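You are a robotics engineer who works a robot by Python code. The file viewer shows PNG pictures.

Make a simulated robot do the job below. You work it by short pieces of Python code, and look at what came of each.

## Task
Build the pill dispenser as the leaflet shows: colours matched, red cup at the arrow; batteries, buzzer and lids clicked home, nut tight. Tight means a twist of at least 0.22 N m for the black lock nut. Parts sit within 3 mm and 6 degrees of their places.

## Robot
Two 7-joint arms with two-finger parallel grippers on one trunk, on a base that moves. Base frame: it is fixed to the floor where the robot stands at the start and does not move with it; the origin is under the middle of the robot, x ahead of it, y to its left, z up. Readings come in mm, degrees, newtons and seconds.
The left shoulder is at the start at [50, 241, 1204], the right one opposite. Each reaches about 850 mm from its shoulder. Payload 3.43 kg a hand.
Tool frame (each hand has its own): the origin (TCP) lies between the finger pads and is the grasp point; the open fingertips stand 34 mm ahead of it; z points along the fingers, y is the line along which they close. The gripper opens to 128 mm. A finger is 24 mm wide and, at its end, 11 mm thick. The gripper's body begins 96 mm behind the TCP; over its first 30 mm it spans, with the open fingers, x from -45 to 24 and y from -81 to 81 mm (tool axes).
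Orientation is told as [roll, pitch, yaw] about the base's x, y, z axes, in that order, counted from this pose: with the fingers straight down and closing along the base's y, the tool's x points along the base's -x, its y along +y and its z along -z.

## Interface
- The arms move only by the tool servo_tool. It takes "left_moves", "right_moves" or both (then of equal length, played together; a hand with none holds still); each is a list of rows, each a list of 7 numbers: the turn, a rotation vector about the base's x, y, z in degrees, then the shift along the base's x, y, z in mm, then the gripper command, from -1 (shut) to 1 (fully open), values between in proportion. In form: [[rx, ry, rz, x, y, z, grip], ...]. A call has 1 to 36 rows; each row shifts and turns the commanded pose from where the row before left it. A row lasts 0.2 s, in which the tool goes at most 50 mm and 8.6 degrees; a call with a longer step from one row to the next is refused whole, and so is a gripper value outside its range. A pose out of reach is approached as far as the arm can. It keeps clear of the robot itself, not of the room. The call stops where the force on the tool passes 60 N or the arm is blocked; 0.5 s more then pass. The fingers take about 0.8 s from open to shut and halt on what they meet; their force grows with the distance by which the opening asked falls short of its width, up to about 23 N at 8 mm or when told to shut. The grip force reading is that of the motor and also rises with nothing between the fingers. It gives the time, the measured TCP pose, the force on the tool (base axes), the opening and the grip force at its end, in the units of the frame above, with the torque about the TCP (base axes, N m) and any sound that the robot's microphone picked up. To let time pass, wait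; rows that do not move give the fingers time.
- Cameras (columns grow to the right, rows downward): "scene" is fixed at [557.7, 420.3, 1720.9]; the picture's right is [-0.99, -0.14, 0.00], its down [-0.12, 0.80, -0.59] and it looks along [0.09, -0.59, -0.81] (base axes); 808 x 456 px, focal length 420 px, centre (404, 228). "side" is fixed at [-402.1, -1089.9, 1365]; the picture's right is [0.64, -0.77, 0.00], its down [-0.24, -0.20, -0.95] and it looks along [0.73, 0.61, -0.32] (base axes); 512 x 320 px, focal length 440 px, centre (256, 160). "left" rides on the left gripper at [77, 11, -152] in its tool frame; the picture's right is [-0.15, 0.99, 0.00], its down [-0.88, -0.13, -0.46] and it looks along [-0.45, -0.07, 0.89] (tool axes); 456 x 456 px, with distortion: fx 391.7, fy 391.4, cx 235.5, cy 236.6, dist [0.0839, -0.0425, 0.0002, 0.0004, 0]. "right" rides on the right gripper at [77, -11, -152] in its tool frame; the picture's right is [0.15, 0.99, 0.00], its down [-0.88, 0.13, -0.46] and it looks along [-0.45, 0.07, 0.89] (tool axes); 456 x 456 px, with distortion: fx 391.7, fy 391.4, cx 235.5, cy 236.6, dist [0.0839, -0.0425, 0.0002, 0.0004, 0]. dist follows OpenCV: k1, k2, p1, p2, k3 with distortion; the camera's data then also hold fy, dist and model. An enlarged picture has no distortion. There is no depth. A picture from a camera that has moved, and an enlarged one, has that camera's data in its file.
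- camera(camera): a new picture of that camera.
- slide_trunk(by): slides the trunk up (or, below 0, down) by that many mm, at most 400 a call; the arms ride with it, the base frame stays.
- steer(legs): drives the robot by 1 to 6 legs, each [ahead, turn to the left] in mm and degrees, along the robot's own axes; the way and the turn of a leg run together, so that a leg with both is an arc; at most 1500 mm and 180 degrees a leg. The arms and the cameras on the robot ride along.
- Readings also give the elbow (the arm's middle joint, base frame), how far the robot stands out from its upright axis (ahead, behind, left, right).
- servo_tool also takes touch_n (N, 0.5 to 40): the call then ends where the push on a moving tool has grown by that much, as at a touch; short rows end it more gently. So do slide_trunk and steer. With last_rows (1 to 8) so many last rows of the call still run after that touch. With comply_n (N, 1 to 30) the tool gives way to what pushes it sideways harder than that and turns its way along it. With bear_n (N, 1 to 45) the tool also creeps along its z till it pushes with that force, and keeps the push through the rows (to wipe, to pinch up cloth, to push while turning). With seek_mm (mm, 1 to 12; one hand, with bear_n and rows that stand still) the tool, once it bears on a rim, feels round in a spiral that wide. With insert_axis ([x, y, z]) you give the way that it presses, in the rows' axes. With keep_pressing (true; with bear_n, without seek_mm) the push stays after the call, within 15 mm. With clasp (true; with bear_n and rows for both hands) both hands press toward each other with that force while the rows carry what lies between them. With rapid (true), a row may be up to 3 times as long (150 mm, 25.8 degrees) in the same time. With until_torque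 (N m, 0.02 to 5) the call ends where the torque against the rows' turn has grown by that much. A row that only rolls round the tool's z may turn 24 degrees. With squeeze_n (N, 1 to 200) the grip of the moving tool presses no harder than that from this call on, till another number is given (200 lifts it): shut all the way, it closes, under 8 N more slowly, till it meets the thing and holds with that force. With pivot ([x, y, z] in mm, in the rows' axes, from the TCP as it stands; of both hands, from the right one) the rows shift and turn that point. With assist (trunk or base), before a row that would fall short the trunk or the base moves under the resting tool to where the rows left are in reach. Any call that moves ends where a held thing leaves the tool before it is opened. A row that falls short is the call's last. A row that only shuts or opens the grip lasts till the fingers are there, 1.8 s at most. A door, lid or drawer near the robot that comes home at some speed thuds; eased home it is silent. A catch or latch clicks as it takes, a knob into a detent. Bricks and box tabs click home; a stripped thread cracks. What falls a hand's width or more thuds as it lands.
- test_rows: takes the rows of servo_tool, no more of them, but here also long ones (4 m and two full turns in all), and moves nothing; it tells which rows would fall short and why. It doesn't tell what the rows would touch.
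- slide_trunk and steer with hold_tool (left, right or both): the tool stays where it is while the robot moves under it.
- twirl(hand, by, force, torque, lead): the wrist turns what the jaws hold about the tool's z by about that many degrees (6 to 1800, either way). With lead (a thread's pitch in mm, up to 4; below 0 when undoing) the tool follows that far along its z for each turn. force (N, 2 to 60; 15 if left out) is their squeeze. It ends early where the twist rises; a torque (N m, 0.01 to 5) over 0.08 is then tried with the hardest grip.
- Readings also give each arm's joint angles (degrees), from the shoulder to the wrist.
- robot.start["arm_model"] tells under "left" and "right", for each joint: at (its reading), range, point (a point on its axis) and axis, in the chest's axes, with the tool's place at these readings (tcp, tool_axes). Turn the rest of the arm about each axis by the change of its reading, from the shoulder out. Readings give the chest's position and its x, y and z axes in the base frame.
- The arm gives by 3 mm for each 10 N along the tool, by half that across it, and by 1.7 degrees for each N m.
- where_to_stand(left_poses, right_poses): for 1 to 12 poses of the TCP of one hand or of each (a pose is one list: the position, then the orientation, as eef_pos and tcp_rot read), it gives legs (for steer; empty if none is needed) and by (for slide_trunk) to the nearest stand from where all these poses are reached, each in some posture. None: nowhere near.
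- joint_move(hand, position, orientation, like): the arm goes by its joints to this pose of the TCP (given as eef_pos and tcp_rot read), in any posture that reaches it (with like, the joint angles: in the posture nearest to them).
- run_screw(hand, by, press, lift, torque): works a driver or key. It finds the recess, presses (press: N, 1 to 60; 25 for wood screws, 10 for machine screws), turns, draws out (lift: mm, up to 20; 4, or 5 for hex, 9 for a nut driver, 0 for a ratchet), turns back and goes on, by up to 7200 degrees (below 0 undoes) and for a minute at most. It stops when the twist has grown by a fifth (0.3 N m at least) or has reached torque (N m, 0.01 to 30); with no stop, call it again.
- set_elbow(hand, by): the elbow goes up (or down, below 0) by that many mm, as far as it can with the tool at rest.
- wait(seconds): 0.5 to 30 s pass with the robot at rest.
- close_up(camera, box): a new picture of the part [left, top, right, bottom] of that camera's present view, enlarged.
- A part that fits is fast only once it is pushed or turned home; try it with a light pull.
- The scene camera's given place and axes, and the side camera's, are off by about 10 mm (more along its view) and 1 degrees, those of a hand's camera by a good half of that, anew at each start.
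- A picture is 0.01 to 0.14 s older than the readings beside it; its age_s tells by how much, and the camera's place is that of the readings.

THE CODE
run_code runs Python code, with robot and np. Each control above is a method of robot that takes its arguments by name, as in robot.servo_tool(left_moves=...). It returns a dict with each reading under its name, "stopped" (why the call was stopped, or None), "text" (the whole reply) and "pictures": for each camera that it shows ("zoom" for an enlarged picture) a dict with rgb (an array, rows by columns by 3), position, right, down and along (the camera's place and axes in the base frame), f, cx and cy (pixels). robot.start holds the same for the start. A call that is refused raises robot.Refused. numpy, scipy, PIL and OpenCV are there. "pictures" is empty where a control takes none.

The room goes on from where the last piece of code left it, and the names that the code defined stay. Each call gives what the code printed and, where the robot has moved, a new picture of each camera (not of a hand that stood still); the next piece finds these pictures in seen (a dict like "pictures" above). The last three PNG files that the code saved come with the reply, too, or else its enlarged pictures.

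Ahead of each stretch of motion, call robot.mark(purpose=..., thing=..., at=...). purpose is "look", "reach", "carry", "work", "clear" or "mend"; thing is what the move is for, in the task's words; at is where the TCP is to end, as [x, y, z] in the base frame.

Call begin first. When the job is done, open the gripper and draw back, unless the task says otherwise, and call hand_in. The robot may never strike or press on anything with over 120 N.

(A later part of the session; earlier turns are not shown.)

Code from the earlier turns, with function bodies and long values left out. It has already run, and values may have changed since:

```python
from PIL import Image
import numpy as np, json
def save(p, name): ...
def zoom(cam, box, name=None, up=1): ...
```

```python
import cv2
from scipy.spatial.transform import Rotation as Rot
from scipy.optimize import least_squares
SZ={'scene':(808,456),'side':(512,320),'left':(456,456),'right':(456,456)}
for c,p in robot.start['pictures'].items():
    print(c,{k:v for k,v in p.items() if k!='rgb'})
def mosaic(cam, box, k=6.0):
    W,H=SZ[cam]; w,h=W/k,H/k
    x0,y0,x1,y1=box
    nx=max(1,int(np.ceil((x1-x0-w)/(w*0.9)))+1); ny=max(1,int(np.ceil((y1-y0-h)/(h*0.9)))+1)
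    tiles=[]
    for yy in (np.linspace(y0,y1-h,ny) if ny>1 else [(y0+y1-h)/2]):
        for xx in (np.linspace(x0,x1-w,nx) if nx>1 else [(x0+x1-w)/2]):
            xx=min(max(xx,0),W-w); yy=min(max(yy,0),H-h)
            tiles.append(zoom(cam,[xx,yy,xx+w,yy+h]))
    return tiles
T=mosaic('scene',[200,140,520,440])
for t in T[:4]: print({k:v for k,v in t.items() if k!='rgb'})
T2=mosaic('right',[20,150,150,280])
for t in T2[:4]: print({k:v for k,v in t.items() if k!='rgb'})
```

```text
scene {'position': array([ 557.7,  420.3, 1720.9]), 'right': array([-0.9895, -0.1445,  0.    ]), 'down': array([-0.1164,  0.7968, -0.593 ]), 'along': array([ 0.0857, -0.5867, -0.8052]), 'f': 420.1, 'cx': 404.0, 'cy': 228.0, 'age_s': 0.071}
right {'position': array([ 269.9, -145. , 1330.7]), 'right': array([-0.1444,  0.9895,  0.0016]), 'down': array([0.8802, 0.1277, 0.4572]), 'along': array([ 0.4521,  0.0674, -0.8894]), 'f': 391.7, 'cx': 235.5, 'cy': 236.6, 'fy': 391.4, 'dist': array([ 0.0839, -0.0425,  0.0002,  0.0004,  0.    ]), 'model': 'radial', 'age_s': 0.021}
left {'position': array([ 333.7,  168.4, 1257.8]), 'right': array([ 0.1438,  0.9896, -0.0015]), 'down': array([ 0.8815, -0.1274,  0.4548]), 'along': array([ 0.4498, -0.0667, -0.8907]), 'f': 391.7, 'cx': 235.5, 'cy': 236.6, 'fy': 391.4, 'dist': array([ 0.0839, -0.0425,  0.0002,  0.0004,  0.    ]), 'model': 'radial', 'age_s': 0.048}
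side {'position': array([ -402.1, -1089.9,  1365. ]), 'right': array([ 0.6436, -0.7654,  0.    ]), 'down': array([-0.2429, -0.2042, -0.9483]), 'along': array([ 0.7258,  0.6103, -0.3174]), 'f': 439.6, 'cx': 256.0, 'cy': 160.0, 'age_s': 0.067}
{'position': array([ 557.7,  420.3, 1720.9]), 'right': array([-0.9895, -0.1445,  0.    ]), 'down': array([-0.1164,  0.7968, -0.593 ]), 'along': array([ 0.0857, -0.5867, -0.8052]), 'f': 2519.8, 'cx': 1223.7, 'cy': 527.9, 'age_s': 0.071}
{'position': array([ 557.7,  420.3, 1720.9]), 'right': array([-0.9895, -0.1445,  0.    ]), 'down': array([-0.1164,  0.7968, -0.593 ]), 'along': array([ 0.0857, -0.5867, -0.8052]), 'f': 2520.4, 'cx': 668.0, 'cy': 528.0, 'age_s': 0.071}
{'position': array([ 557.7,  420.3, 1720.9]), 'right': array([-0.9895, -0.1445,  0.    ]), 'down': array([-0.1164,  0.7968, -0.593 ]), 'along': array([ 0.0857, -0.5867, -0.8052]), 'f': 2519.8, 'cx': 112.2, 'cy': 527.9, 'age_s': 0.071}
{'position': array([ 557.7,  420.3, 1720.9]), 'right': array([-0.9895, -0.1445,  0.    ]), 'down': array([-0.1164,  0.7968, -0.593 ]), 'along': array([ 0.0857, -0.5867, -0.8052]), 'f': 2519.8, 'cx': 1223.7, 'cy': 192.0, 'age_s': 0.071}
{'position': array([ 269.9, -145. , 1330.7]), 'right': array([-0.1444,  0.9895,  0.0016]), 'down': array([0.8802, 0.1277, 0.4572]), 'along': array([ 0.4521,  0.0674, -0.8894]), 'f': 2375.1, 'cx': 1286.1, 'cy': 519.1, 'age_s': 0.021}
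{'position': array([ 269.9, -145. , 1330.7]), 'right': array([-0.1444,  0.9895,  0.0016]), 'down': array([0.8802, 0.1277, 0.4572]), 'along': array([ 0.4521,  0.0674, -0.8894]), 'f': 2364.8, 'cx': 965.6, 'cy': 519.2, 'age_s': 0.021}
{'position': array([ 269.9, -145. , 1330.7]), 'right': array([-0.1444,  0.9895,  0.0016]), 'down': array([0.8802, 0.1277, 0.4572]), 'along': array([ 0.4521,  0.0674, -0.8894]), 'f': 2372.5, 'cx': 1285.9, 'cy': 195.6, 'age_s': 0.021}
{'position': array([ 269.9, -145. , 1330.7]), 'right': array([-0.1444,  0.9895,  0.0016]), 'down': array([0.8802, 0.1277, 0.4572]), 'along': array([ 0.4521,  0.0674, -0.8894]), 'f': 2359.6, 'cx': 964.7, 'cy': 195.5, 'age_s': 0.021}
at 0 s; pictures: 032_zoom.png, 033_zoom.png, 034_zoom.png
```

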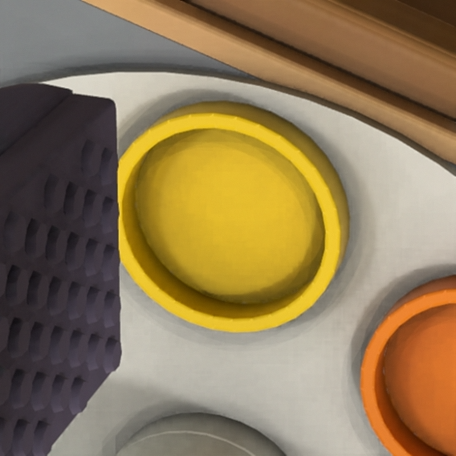

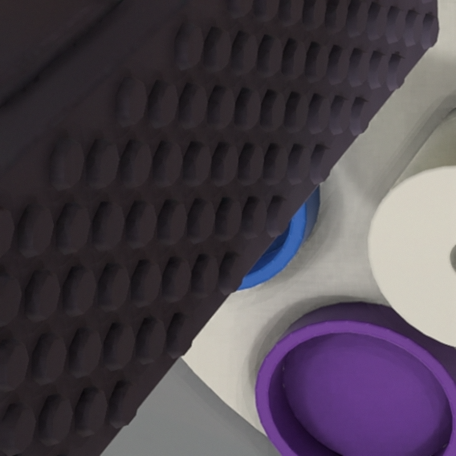

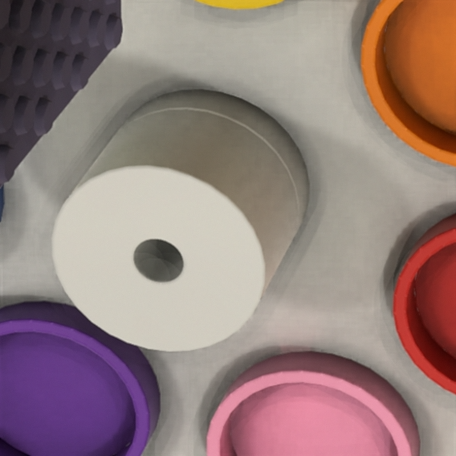

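```python
def orth(p):
    R=np.array([p['right'],p['down'],p['along']],float)
    u,s,vt=np.linalg.svd(R); return u@vt
def stitch(tiles,F=None):
    F=F or float(np.median([t['f'] for t in tiles]))
    xs=[];ys=[]
    for t in tiles:
        h,w=t['rgb'].shape[:2]
        xs+=[(0-t['cx'])/t['f'],(w-t['cx'])/t['f']]; ys+=[(0-t['cy'])/t['f'],(h-t['cy'])/t['f']]
    cx=-min(xs)*F; cy=-min(ys)*F; W=int((max(xs)-min(xs))*F); H=int((max(ys)-min(ys))*F)
    acc=np.zeros((H,W,3),np.float32); wt=np.zeros((H,W),np.float32)
    for t in tiles:
        h,w=t['rgb'].shape[:2]; s=F/t['f']
        # index coords: u+0.5 = s*(x+0.5-tcx)+cx
        M=np.array([[s,0,s*(0.5-t['cx'])+cx-0.5],[0,s,s*(0.5-t['cy'])+cy-0.5]])
        m=np.minimum.outer(np.minimum(np.arange(h)+1,h-np.arange(h)),np.minimum(np.arange(w)+1,w-np.arange(w))).astype(np.float32)**2
        a=cv2.warpAffine(t['rgb'].astype(np.float32),M,(W,H),flags=cv2.INTER_CUBIC,borderMode=cv2.BORDER_REPLICATE)
        mm=cv2.warpAffine(m,M,(W,H),flags=cv2.INTER_LINEAR)
        acc+=a*mm[...,None]; wt+=mm
    rgb=np.clip(acc/np.maximum(wt,1e-6)[...,None],0,255).astype(np.uint8)
    t=tiles[0]
    return dict(rgb=rgb,f=F,cx=cx,cy=cy,position=np.array(t['position'],float),R=orth(t))
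V={}
def snap(name,cam,box,k=6.0):
    v=stitch(mosaic(cam,box,k)); v['cam']=cam; v['name']=name
    V[name]=v; return v
snap('sc0','scene',[200,140,520,440])
snap('si0','side',[140,120,340,225])
snap('r0','right',[0,120,420,400])
snap('l0','left',[0,200,380,400])
for n in V: print(n,V[n]['rgb'].shape,V[n]['f'],V[n]['cx'],V[n]['cy'])
def show(v,name,box=None,up=1,grid=100):
    im=v['rgb'] if isinstance(v,dict) else v
    x0,y0,x1,y1=box or (0,0,im.shape[1],im.shape[0])
    x0=max(0,int(x0));y0=max(0,int(y0));x1=min(int(x1),im.shape[1]);y1=min(int(y1),im.shape[0])
    im=cv2.resize(im[y0:y1,x0:x1],None,fx=up,fy=up,interpolation=cv2.INTER_CUBIC if up>=1 else cv2.INTER_AREA).copy()
    if grid:
        for x in range(-(-x0//grid)*grid,x1,grid):
            X=int((x-x0)*up); cv2.line(im,(X,0),(X,10),(0,255,255),1); cv2.putText(im,str(x),(X+2,20),0,0.4,(0,255,255),1)
        for y in range(-(-y0//grid)*grid,y1,grid):
            Y=int((y-y0)*up); cv2.line(im,(0,Y),(10,Y),(0,255,255),1); cv2.putText(im,str(y),(12,Y+4),0,0.4,(0,255,255),1)
    Image.fromarray(im).save(name)
show(V['sc0'],'a.png',up=0.8); show(V['si0'],'b.png'); show(V['r0'],'c.png',up=0.6)
```

```text
sc0 (1799, 1919, 3) 2519.8 1223.7 527.9
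si0 (629, 1199, 3) 2635.5 695.9168659605966 240.0
r0 (1680, 2500, 3) 2367.3 1398.1576271186443 701.4222222222222
l0 (1197, 2260, 3) 2362.2 1395.1455019556713 220.5523469387755
at 0 s; pictures: a.png, b.png, c.png
```

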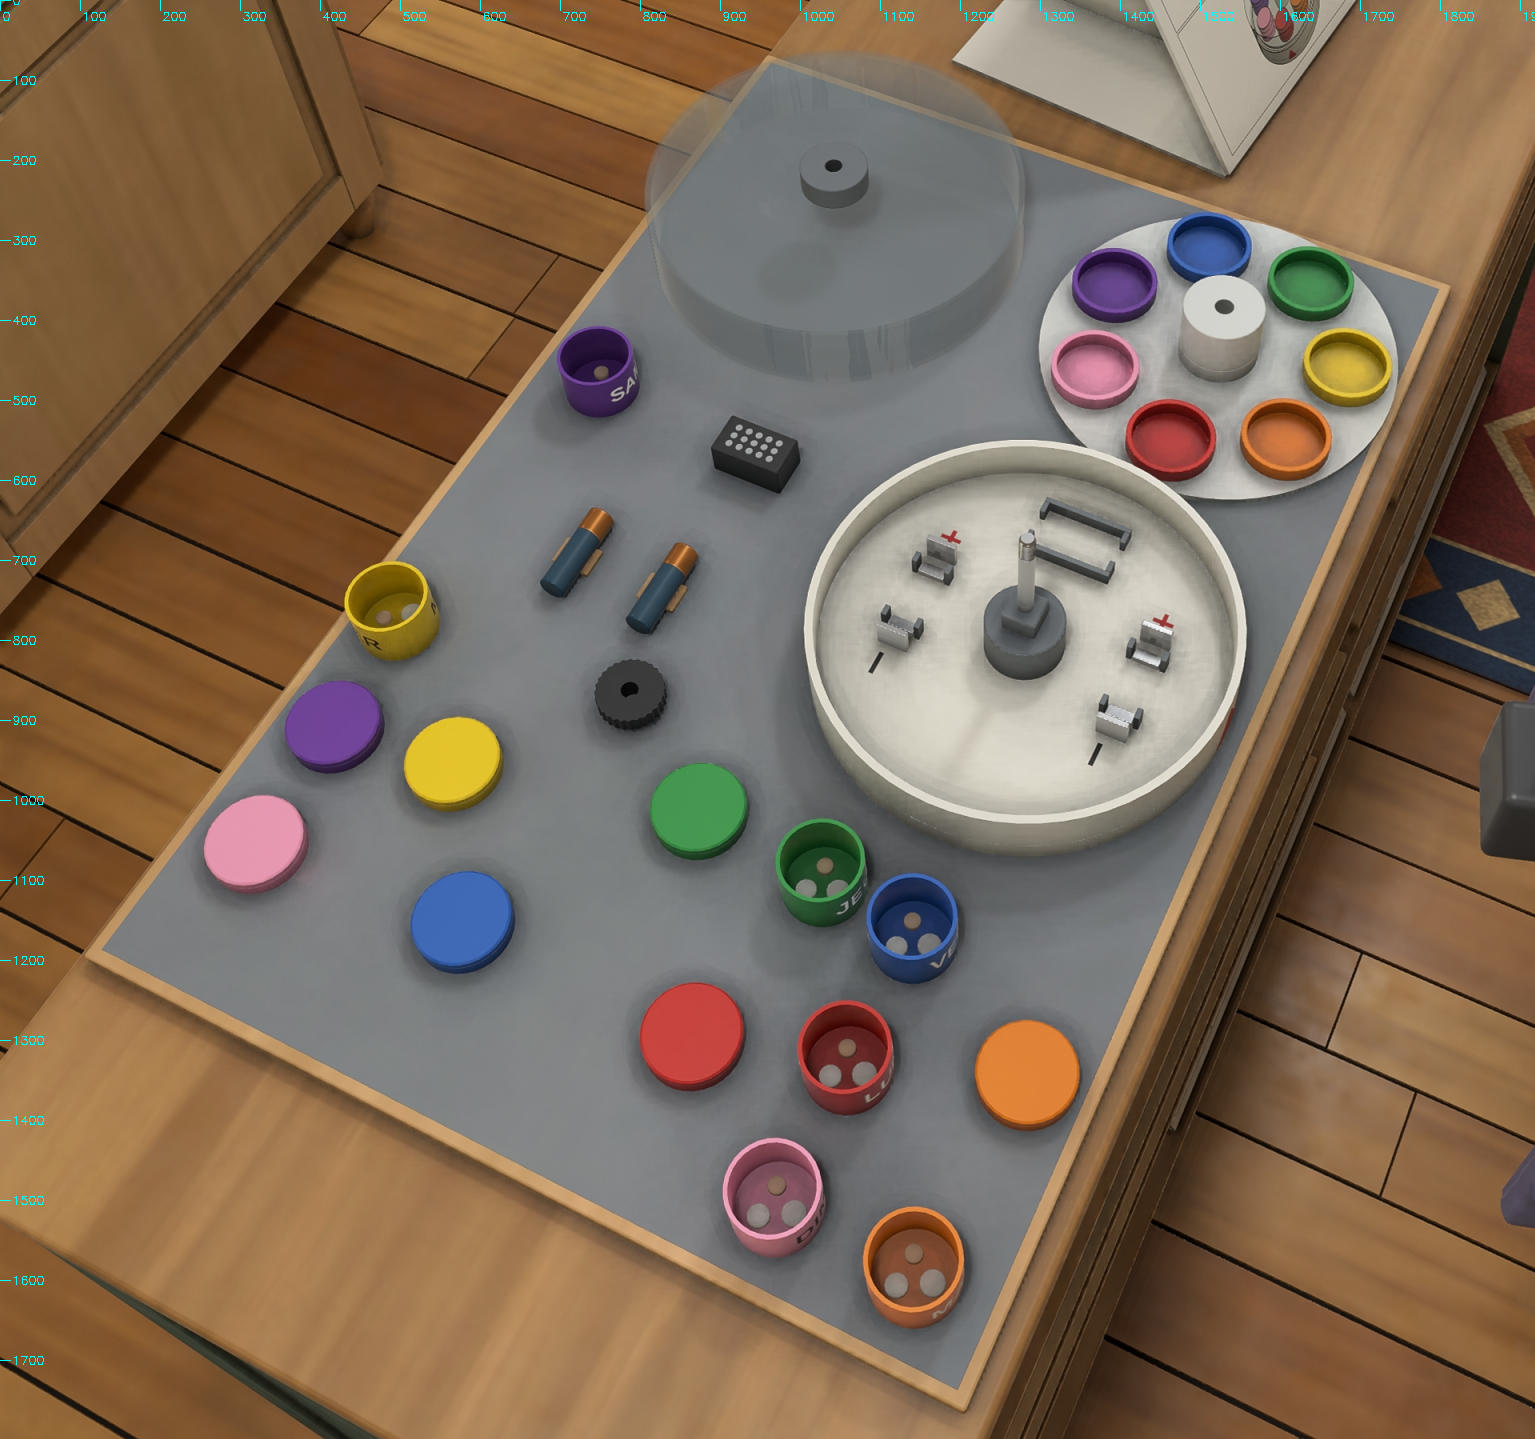

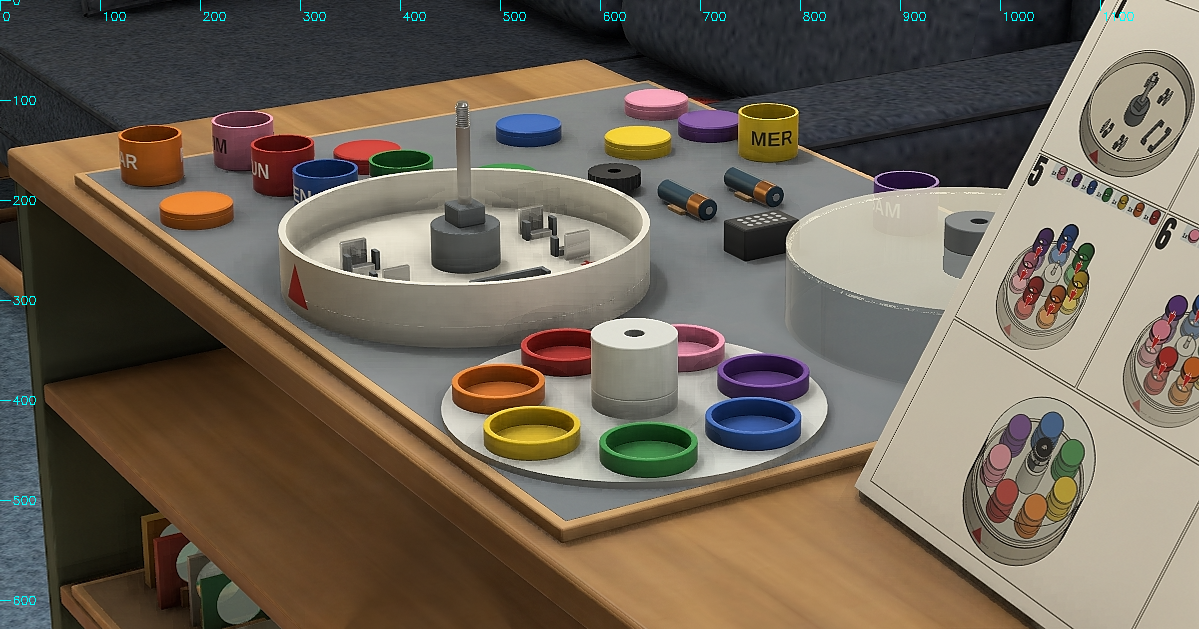

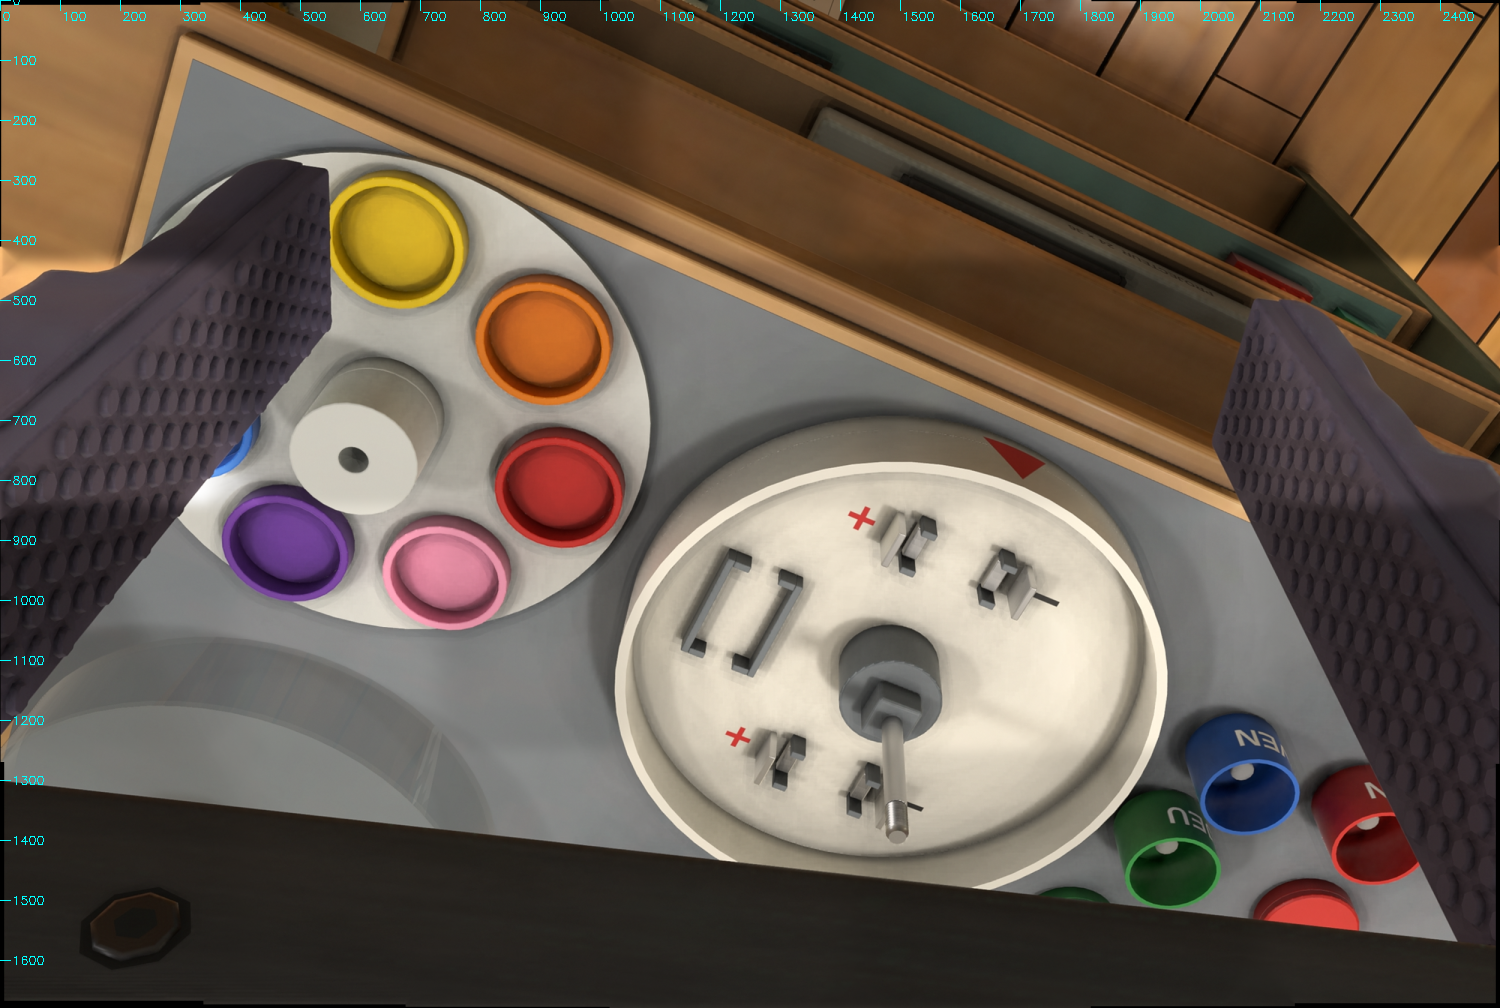

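```python
def ray(v,uv):
    d=v['R'].T@np.array([(uv[0]-v['cx'])/v['f'],(uv[1]-v['cy'])/v['f'],1.0]); return v['position'],d/np.linalg.norm(d)
def proj(v,P):
    P=np.asarray(P,float); q=(P-v['position'])@v['R'].T
    return np.stack([q[...,0]/q[...,2]*v['f']+v['cx'],q[...,1]/q[...,2]*v['f']+v['cy']],-1)
def onz(v,uv,z):
    o,d=ray(v,uv); return o+d*(z-o[2])/d[2]
def tri(obs):
    A=np.zeros((3,3));b=np.zeros(3)
    rs=[ray(V[n],uv) for n,uv in obs.items()]
    for o,d in rs:
        M=np.eye(3)-np.outer(d,d);A+=M;b+=M@o
    P=np.linalg.solve(A,b)
    return P,[round(float(np.linalg.norm(np.cross(P-o,d))),1) for o,d in rs]
np.set_printoptions(precision=2,suppress=True,linewidth=160)
for n,o in dict(shaft={'sc0':(1284,672),'si0':(461,102),'r0':(1494,1394)},hub={'sc0':(1530,383),'si0':(634,333),'r0':(589,766)},
  olid={'sc0':(1284,1340),'si0':(196,203)},c1={'sc0':(1812,358),'si0':(565,527),'r0':(302,55)},c2={'sc0':(1205,1762),'si0':(76,175)},c3={'sc0':(106,1192),'si0':(650,81)},
  p1={'sc0':(1453,775),'r0':(1435,863)},p2={'sc0':(1189,671),'r0':(1229,1228)},nut={'sc0':(787,861),'si0':(614,172)},cov={'sc0':(1042,207),'si0':(980,219)}).items():
    print(n,*tri(o))
show(V['l0'],'c.png',up=0.6)
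```

```text
shaft [607.16 -71.62 967.57] [2.5, 2.4, 3.9]
hub [ 526.25 -272.22  901.87] [2.4, 2.6, 3.3]
olid [578.98 136.35 873.36] [0.5, 0.5]
c1 [ 400.29 -340.    859.68] [2.8, 2.1, 2.7]
c2 [586.72 266.81 863.63] [1.0, 1.0]
c3 [1002.23  138.5   861.52] [3.3, 3.3]
p1 [542.95 -95.16 869.48] [1.1, 1.1]
p2 [ 653.09 -129.04  869.67] [2.0, 2.0]
nut [790.34 -18.03 873.75] [1.0, 1.0]
cov [ 747.19 -326.11  917.89] [0.5, 0.5]
at 0 s; pictures: c.png
```

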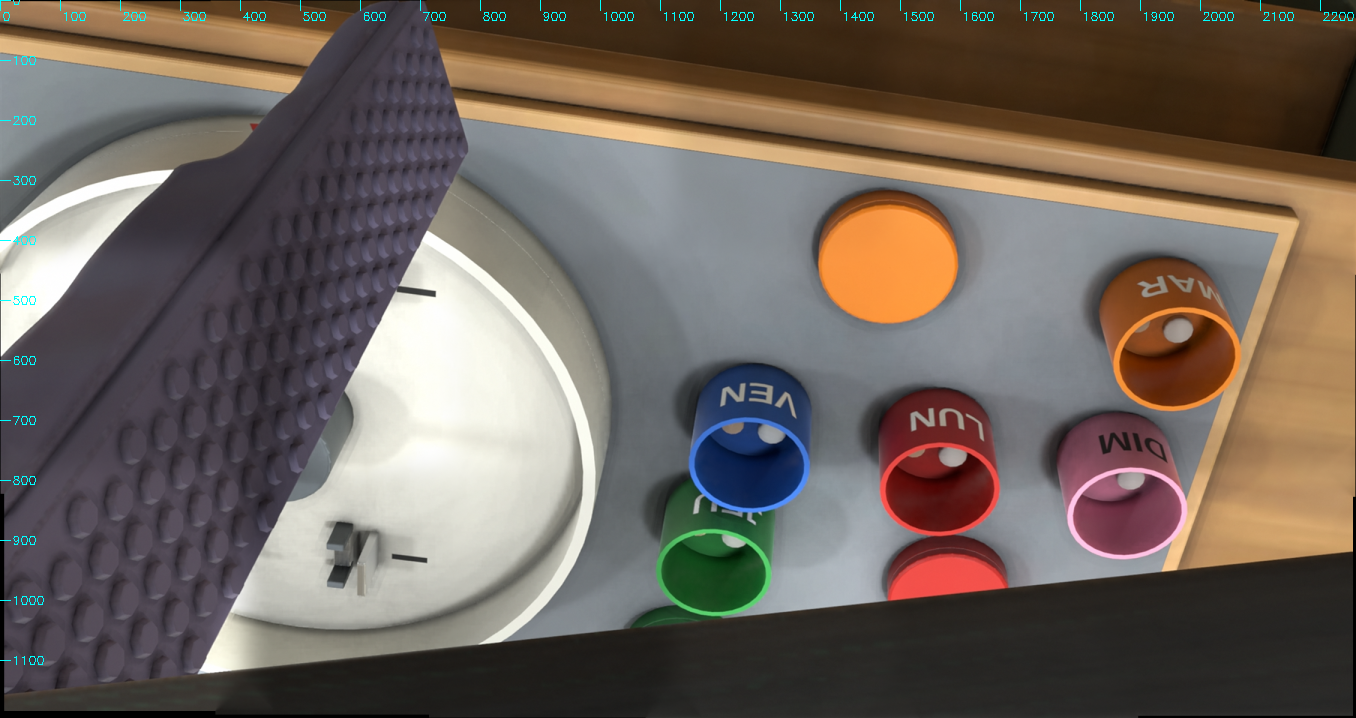

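```python
from scipy.ndimage import map_coordinates, gaussian_filter
def toolR(rot):
    return Rot.from_euler('xyz',rot,degrees=True).as_matrix()@np.diag([-1.,1,-1])
ST=robot.start
for n,h in (('r0','right'),('l0','left')):
    V[n]['tcp']=np.array(ST[h+'_eef_pos']); V[n]['Rt']=toolR(ST[h+'_tcp_rot'])
    print(n,V[n]['Rt'].T@(V[n]['position']-V[n]['tcp']), V[n]['R']@V[n]['Rt'])
for v in V.values(): v['pos0']=v['position'].copy(); v['R0']=v['R'].copy()
def circ(c,n=90,a0=0,a1=360):
    a=np.radians(np.linspace(a0,a1,n,endpoint=(a1-a0)<360))
    return np.stack([c[0]+c[3]*np.cos(a),c[1]+c[3]*np.sin(a),np.full(n,c[2])],-1)
def overlay(v,curves,name,box=None,up=1,pts=None,grid=100):
    im=v['rgb']; x0,y0,x1,y1=[int(b) for b in (box or (0,0,im.shape[1],im.shape[0]))]
    x0=max(x0,0);y0=max(y0,0);x1=min(x1,im.shape[1]);y1=min(y1,im.shape[0])
    im=cv2.resize(im[y0:y1,x0:x1],None,fx=up,fy=up,interpolation=cv2.INTER_CUBIC if up>=1 else cv2.INTER_AREA).copy()
    for c in curves:
        uv=(proj(v,c)-[x0,y0])*up-0.5
        for q in uv:
            if abs(q).max()<1e4: cv2.circle(im,(int(q[0]*16),int(q[1]*16)),12,(0,255,0),-1,cv2.LINE_AA,4)
    if pts is not None:
        for q in (np.asarray(pts)-[x0,y0])*up-0.5:
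            cv2.circle(im,(int(q[0]*16),int(q[1]*16)),12,(255,0,255),-1,cv2.LINE_AA,4)
    if grid:
        for x in range(-(-x0//grid)*grid,x1,grid):
            X=int((x-x0)*up); cv2.line(im,(X,0),(X,10),(0,255,255),1); cv2.putText(im,str(x),(X+2,20),0,0.4,(0,255,255),1)
        for y in range(-(-y0//grid)*grid,y1,grid):
            Y=int((y-y0)*up); cv2.line(im,(0,Y),(10,Y),(0,255,255),1); cv2.putText(im,str(y),(12,Y+4),0,0.4,(0,255,255),1)
    if name: Image.fromarray(im).save(name)
    return im
# rough centres (mosaic px) of top faces / rims
PX={'cup_orange':{'sc0':(1142,1574),'si0':(150,133),'l0':(1961,598)},
'cup_pink':{'sc0':(966,1485),'si0':(242,120),'l0':(1878,854)},
'cup_red':{'sc0':(1057,1309),'si0':(282,143),'l0':(1566,815)},
'cup_blue':{'sc0':(1141,1145),'si0':(325,168),'l0':(1248,774),'r0':(2083,1325)},
'cup_green':{'sc0':(1026,1075),'si0':(401,159),'l0':(1190,953),'r0':(1955,1452)},
'cup_yellow':{'sc0':(485,746),'si0':(768,111)},
'cup_purple':{'sc0':(745,447),'si0':(906,179)},
'lid_orange':{'sc0':(1284,1340),'si0':(196,202),'l0':(1480,437)},
'lid_red':{'sc0':(865,1291),'si0':(367,149)},
'lid_blue':{'sc0':(577,1147),'si0':(528,123)},
'lid_yellow':{'sc0':(566,949),'si0':(637,135)},
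'lid_purple':{'sc0':(417,903),'si0':(710,119)},
'lid_pink':{'sc0':(319,1051),'si0':(656,98)},
'w_red':{'sc0':(1463,544),'si0':(566,343),'r0':(933,822)},
'w_orange':{'sc0':(1607,542),'si0':(498,380),'r0':(906,572)},
'w_yellow':{'sc0':(1685,453),'si0':(531,424),'r0':(661,404)},
'w_green':{'sc0':(1639,349),'si0':(648,441)},
'w_blue':{'sc0':(1512,304),'si0':(753,415)},
'w_purple':{'sc0':(1393,351),'si0':(763,370),'r0':(478,914)},
'w_pink':{'sc0':(1369,456),'si0':(680,340),'r0':(744,964)},
'shaft':{'sc0':(1284,672),'si0':(461,102),'r0':(1494,1394)},'hub':{'sc0':(1530,383),'si0':(634,333),'r0':(589,766)},
'c1':{'sc0':(1812,358),'si0':(565,527),'r0':(302,55)},'c2':{'sc0':(1205,1762),'si0':(76,175),'l0':(2165,360)},'c3':{'sc0':(106,1192),'si0':(650,81)},
'p1':{'sc0':(1453,775),'r0':(1435,863)},'p2':{'sc0':(1189,671),'r0':(1229,1228)},'nut':{'sc0':(787,861),'si0':(614,172)},'cov':{'sc0':(1042,207),'si0':(980,219)},
'm1':{'sc0':(1361,955),'r0':(1764,1006),'l0':(726,489)},'m2':{'sc0':(1088,839),'r0':(1539,1347),'l0':(711,934)}}
CAL={c:np.zeros(6) for c in SZ}
def apply_cal(v,x):
    # x: rotation (deg, camera axes), shift (mm, camera axes)
    v['R']=Rot.from_rotvec(x[:3],degrees=True).as_matrix()@v['R0']; v['position']=v['pos0']+v['R0'].T@x[3:]
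SIG={'scene':np.array([.6,.6,.6,6,6,12]),'side':np.array([.6,.6,.6,6,6,12]),'left':np.array([.35,.35,.35,3,3,5]),'right':np.array([.35,.35,.35,3,3,5])}
names=list(PX); cams=list(SZ)
def res(x):
    for v in V.values(): apply_cal(v,x[cams.index(v['cam'])*6:][:6])
    P=dict(zip(names,x[24:].reshape(-1,3))); r=[x[:24]/np.concatenate([SIG[c] for c in cams])]
    for n in names:
        for vn,uv in PX[n].items(): r.append((proj(V[vn],P[n])-uv)/1.5)
    for g in ('cup_','lid_','w_'):
        z=np.array([P[n][2] for n in names if n.startswith(g)]); r.append((z-z.mean())/0.2)
    z=np.array([P[n][2] for n in ('c1','c2','c3')]); r.append((z-z.mean())/0.5)
    z=np.array([P[n][2] for n in ('p1','p2','m1','m2')]); r.append((z-z.mean())/0.2)
    return np.concatenate(r)
x0=np.concatenate([np.zeros(24)]+[tri(PX[n])[0] for n in names])
s=least_squares(res,x0); r=res(s.x); print(np.sqrt((r**2).mean()))
for i,c in enumerate(cams): CAL[c]=s.x[i*6:i*6+6]; print(c,CAL[c])
P0=dict(zip(names,s.x[24:].reshape(-1,3)))
for n in names: print(n,P0[n],[np.round(proj(V[vn],P0[n])-uv,1).tolist() for vn,uv in PX[n].items()])
```

```text
r0 [  77.53   -9.8  -152.44] [[ 0.14  0.99 -0.  ]
 [-0.88  0.13 -0.46]
 [-0.45  0.07  0.89]]
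l0 [  77.5   10.8 -150.1] [[-0.14  0.99  0.  ]
 [-0.88 -0.13 -0.45]
 [-0.45 -0.07  0.89]]
0.4472711061558886
scene [  0.49  -0.    -0.35  -0.82  -4.89 -12.78]
side [ 0.28  0.13  0.27  2.55 -3.03 -6.91]
left [-0.2   0.53  0.08 -2.9   1.37  4.96]
right [ 0.03 -0.35  0.13  4.5  -1.93  1.21]
cup_orange [615.2  228.52 885.43] [[-0.6, -1.3], [-0.2, 0.6], [0.7, -0.5]]
cup_pink [676.23 209.41 885.39] [[-0.0, -0.6], [0.1, -0.8], [0.4, -0.2]]
cup_red [657.34 148.28 885.44] [[-0.7, -0.8], [0.3, -0.2], [0.4, -0.7]]
cup_blue [638.27  86.9  885.44] [[-0.5, -0.1], [-0.0, 0.2], [-0.1, -0.6], [-0.1, 0.3]]
cup_green [683.31  66.62 885.4 ] [[-0.3, 0.1], [-0.4, -0.5], [-0.4, -0.2], [0.1, 0.2]]
cup_yellow [918.66 -39.5  885.41] [[-0.1, -0.2], [-0.3, 0.0]]
cup_purple [ 855.03 -198.22  885.39] [[-0.6, -1.2], [-1.5, 0.5]]
lid_orange [579.53 141.61 865.56] [[1.1, -0.5], [-0.6, 0.9], [0.4, 0.9]]
lid_red [726.94 145.14 865.61] [[-0.1, 0.0], [-0.0, 0.7]]
lid_blue [841.77 108.01 865.6 ] [[0.1, 0.1], [0.3, 0.2]]
lid_yellow [868.64  32.25 865.61] [[0.1, 0.3], [0.5, 0.5]]
lid_purple [931.21  21.14 865.59] [[-0.0, -0.0], [-0.1, -0.0]]
lid_pink [947.39  84.94 865.58] [[-0.1, -0.3], [-0.5, -0.3]]
w_red [ 547.46 -201.39  867.93] [[-0.4, 0.2], [0.4, 0.8], [0.1, -0.3]]
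w_orange [ 486.89 -210.75  867.91] [[0.7, 0.4], [1.1, 0.3], [0.2, 0.1]]
w_yellow [ 456.35 -262.59  867.9 ] [[-0.5, 0.8], [0.3, -0.4], [-0.2, -0.3]]
w_green [ 478.38 -319.41  867.85] [[0.2, -0.3], [-0.1, -0.9]]
w_blue [ 536.5  -337.84  867.88] [[0.2, 0.2], [0.3, -0.4]]
w_purple [ 587.16 -302.94  867.85] [[0.2, 0.2], [-0.3, -0.8], [-0.3, 0.1]]
w_pink [ 591.88 -242.46  867.89] [[-0.8, 0.4], [-0.2, -0.7], [-0.3, -0.5]]
shaft [607.96 -67.21 963.44] [[-0.0, -1.0], [2.5, -0.6], [1.2, -0.8]]
hub [ 526.52 -268.75  897.29] [[-0.1, -0.3], [1.3, -0.9], [0.5, -0.6]]
c1 [ 399.25 -336.77  854.14] [[0.5, -0.7], [-2.2, 1.7], [-0.4, 1.1]]
c2 [587.98 275.17 854.03] [[0.5, 0.8], [-1.8, 0.3], [-0.7, 1.0]]
c3 [1009.79  144.11  854.17] [[0.2, 0.3], [0.6, 0.0]]
p1 [541.6  -88.33 868.25] [[0.3, 0.8], [-0.4, 0.2]]
p2 [ 652.6  -122.26  868.27] [[-0.4, 0.6], [-0.3, -0.3]]
nut [793.72 -14.92 867.64] [[0.5, 0.7], [1.2, -0.7]]
cov [ 748.02 -325.73  914.11] [[-0.3, -0.5], [-0.6, 0.4]]
m1 [569.03  -5.54 868.17] [[0.7, 0.6], [0.9, 0.3], [-1.0, 0.8]]
m2 [679.74 -39.86 868.27] [[0.3, 1.4], [-1.1, 0.5], [0.2, -0.4]]
at 0 s; pictures: none, as the robot has not moved
```

```python
def smooth(v,s=1.0):
    if 'sm' not in v: v['sm']=cv2.GaussianBlur(v['rgb'].astype(np.float32),(0,0),s)
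    return v['sm']
def sample(v,uv):
    im=smooth(v); sh=uv.shape[:-1]; u=uv.reshape(-1,2)
    o=np.stack([map_coordinates(im[...,c],[u[:,1]-0.5,u[:,0]-0.5],order=1,mode='nearest') for c in range(3)],-1)
    return o.reshape(*sh,3)
def radial_profile(v,c,z,rs,a0=0,a1=360):
    return np.array([np.median(sample(v,proj(v,circ([c[0],c[1],z,r],120,a0,a1))),0) for r in rs])
def edges_r(v,c,z,r0,r1,a0=0,a1=360,top=3):
    rs=np.arange(r0,r1,0.05); a=np.array([sample(v,proj(v,circ([c[0],c[1],z,r],120,a0,a1))) for r in rs])
    g=np.median(np.linalg.norm(np.gradient(a,axis=0),axis=-1),1)
    i=[k for k in range(1,len(g)-1) if g[k]>g[k-1] and g[k]>=g[k+1]]; i.sort(key=lambda k:-g[k])
    return [(round(float(rs[k]),2),round(float(g[k]),1)) for k in i[:top]]
for n in ['cup_orange','cup_red','cup_blue','lid_orange','w_red','w_orange','hub','nut','cov']:
    print(n,{vn:edges_r(V[vn],P0[n],P0[n][2],2,28) for vn in PX[n] if vn!='si0'})
def ortho(v,c,z,half,name=None,res=0.25,ang=0):
    # top view, x up, y to the left; ang turns the view
    hx,hy=(half,half) if np.isscalar(half) else half
    a=np.radians(ang); ex=np.array([np.cos(a),np.sin(a)]); ey=np.array([-np.sin(a),np.cos(a)])
    X,Y=np.meshgrid(np.arange(hx,-hx,-res)-res/2,np.arange(hy,-hy,-res)-res/2,indexing='ij')
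    P=np.stack([c[0]+X*ex[0]+Y*ey[0],c[1]+X*ex[1]+Y*ey[1],np.full(X.shape,z)],-1)
    uv=(proj(v,P)-0.5).astype(np.float32)
    im=cv2.remap(v['rgb'],uv[...,0],uv[...,1],cv2.INTER_CUBIC)
    if name: Image.fromarray(im).save(name)
    return im
show(V['si0'],'a.png',(250,80,700,360),3.5,50)
show(V['si0'],'b.png',(560,80,1020,400),3.5,50)
show(V['r0'],'c.png',(1100,800,1800,1450),2,50)
```

```text
cup_orange {'sc0': [(18.05, 6.9), (19.95, 6.6), (18.25, 6.6)], 'l0': [(18.45, 4.9), (17.8, 4.1), (20.25, 4.1)]}
cup_red {'sc0': [(18.2, 5.4), (20.05, 4.4), (3.1, 2.0)], 'l0': [(20.35, 5.0), (19.6, 4.7), (18.4, 4.3)]}
cup_blue {'sc0': [(18.15, 5.2), (20.15, 4.3), (20.0, 4.2)], 'l0': [(19.15, 4.4), (18.45, 4.2), (19.0, 4.2)], 'r0': [(19.0, 4.3), (19.25, 4.0), (19.35, 3.8)]}
lid_orange {'sc0': [(22.35, 4.6), (21.25, 2.0), (24.25, 0.6)], 'l0': [(23.0, 3.7), (21.85, 2.7), (23.45, 2.7)]}
w_red {'sc0': [(23.55, 3.3), (23.65, 3.3), (23.8, 3.3)], 'r0': [(24.0, 4.3), (21.1, 3.9), (23.4, 2.9)]}
w_orange {'sc0': [(20.65, 4.4), (23.9, 3.8), (10.8, 0.5)], 'r0': [(24.2, 3.0), (24.05, 3.0), (23.2, 2.9)]}
hub {'sc0': [(5.25, 7.4), (5.35, 7.3), (4.95, 7.2)], 'r0': [(5.0, 12.0), (5.3, 10.0), (21.9, 5.4)]}
nut {'sc0': [(4.1, 3.4), (16.65, 2.3), (16.75, 2.2)]}
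cov {'sc0': [(4.9, 4.6), (4.7, 4.3), (4.6, 4.2)]}
at 0 s; pictures: a.png, b.png, c.png
```

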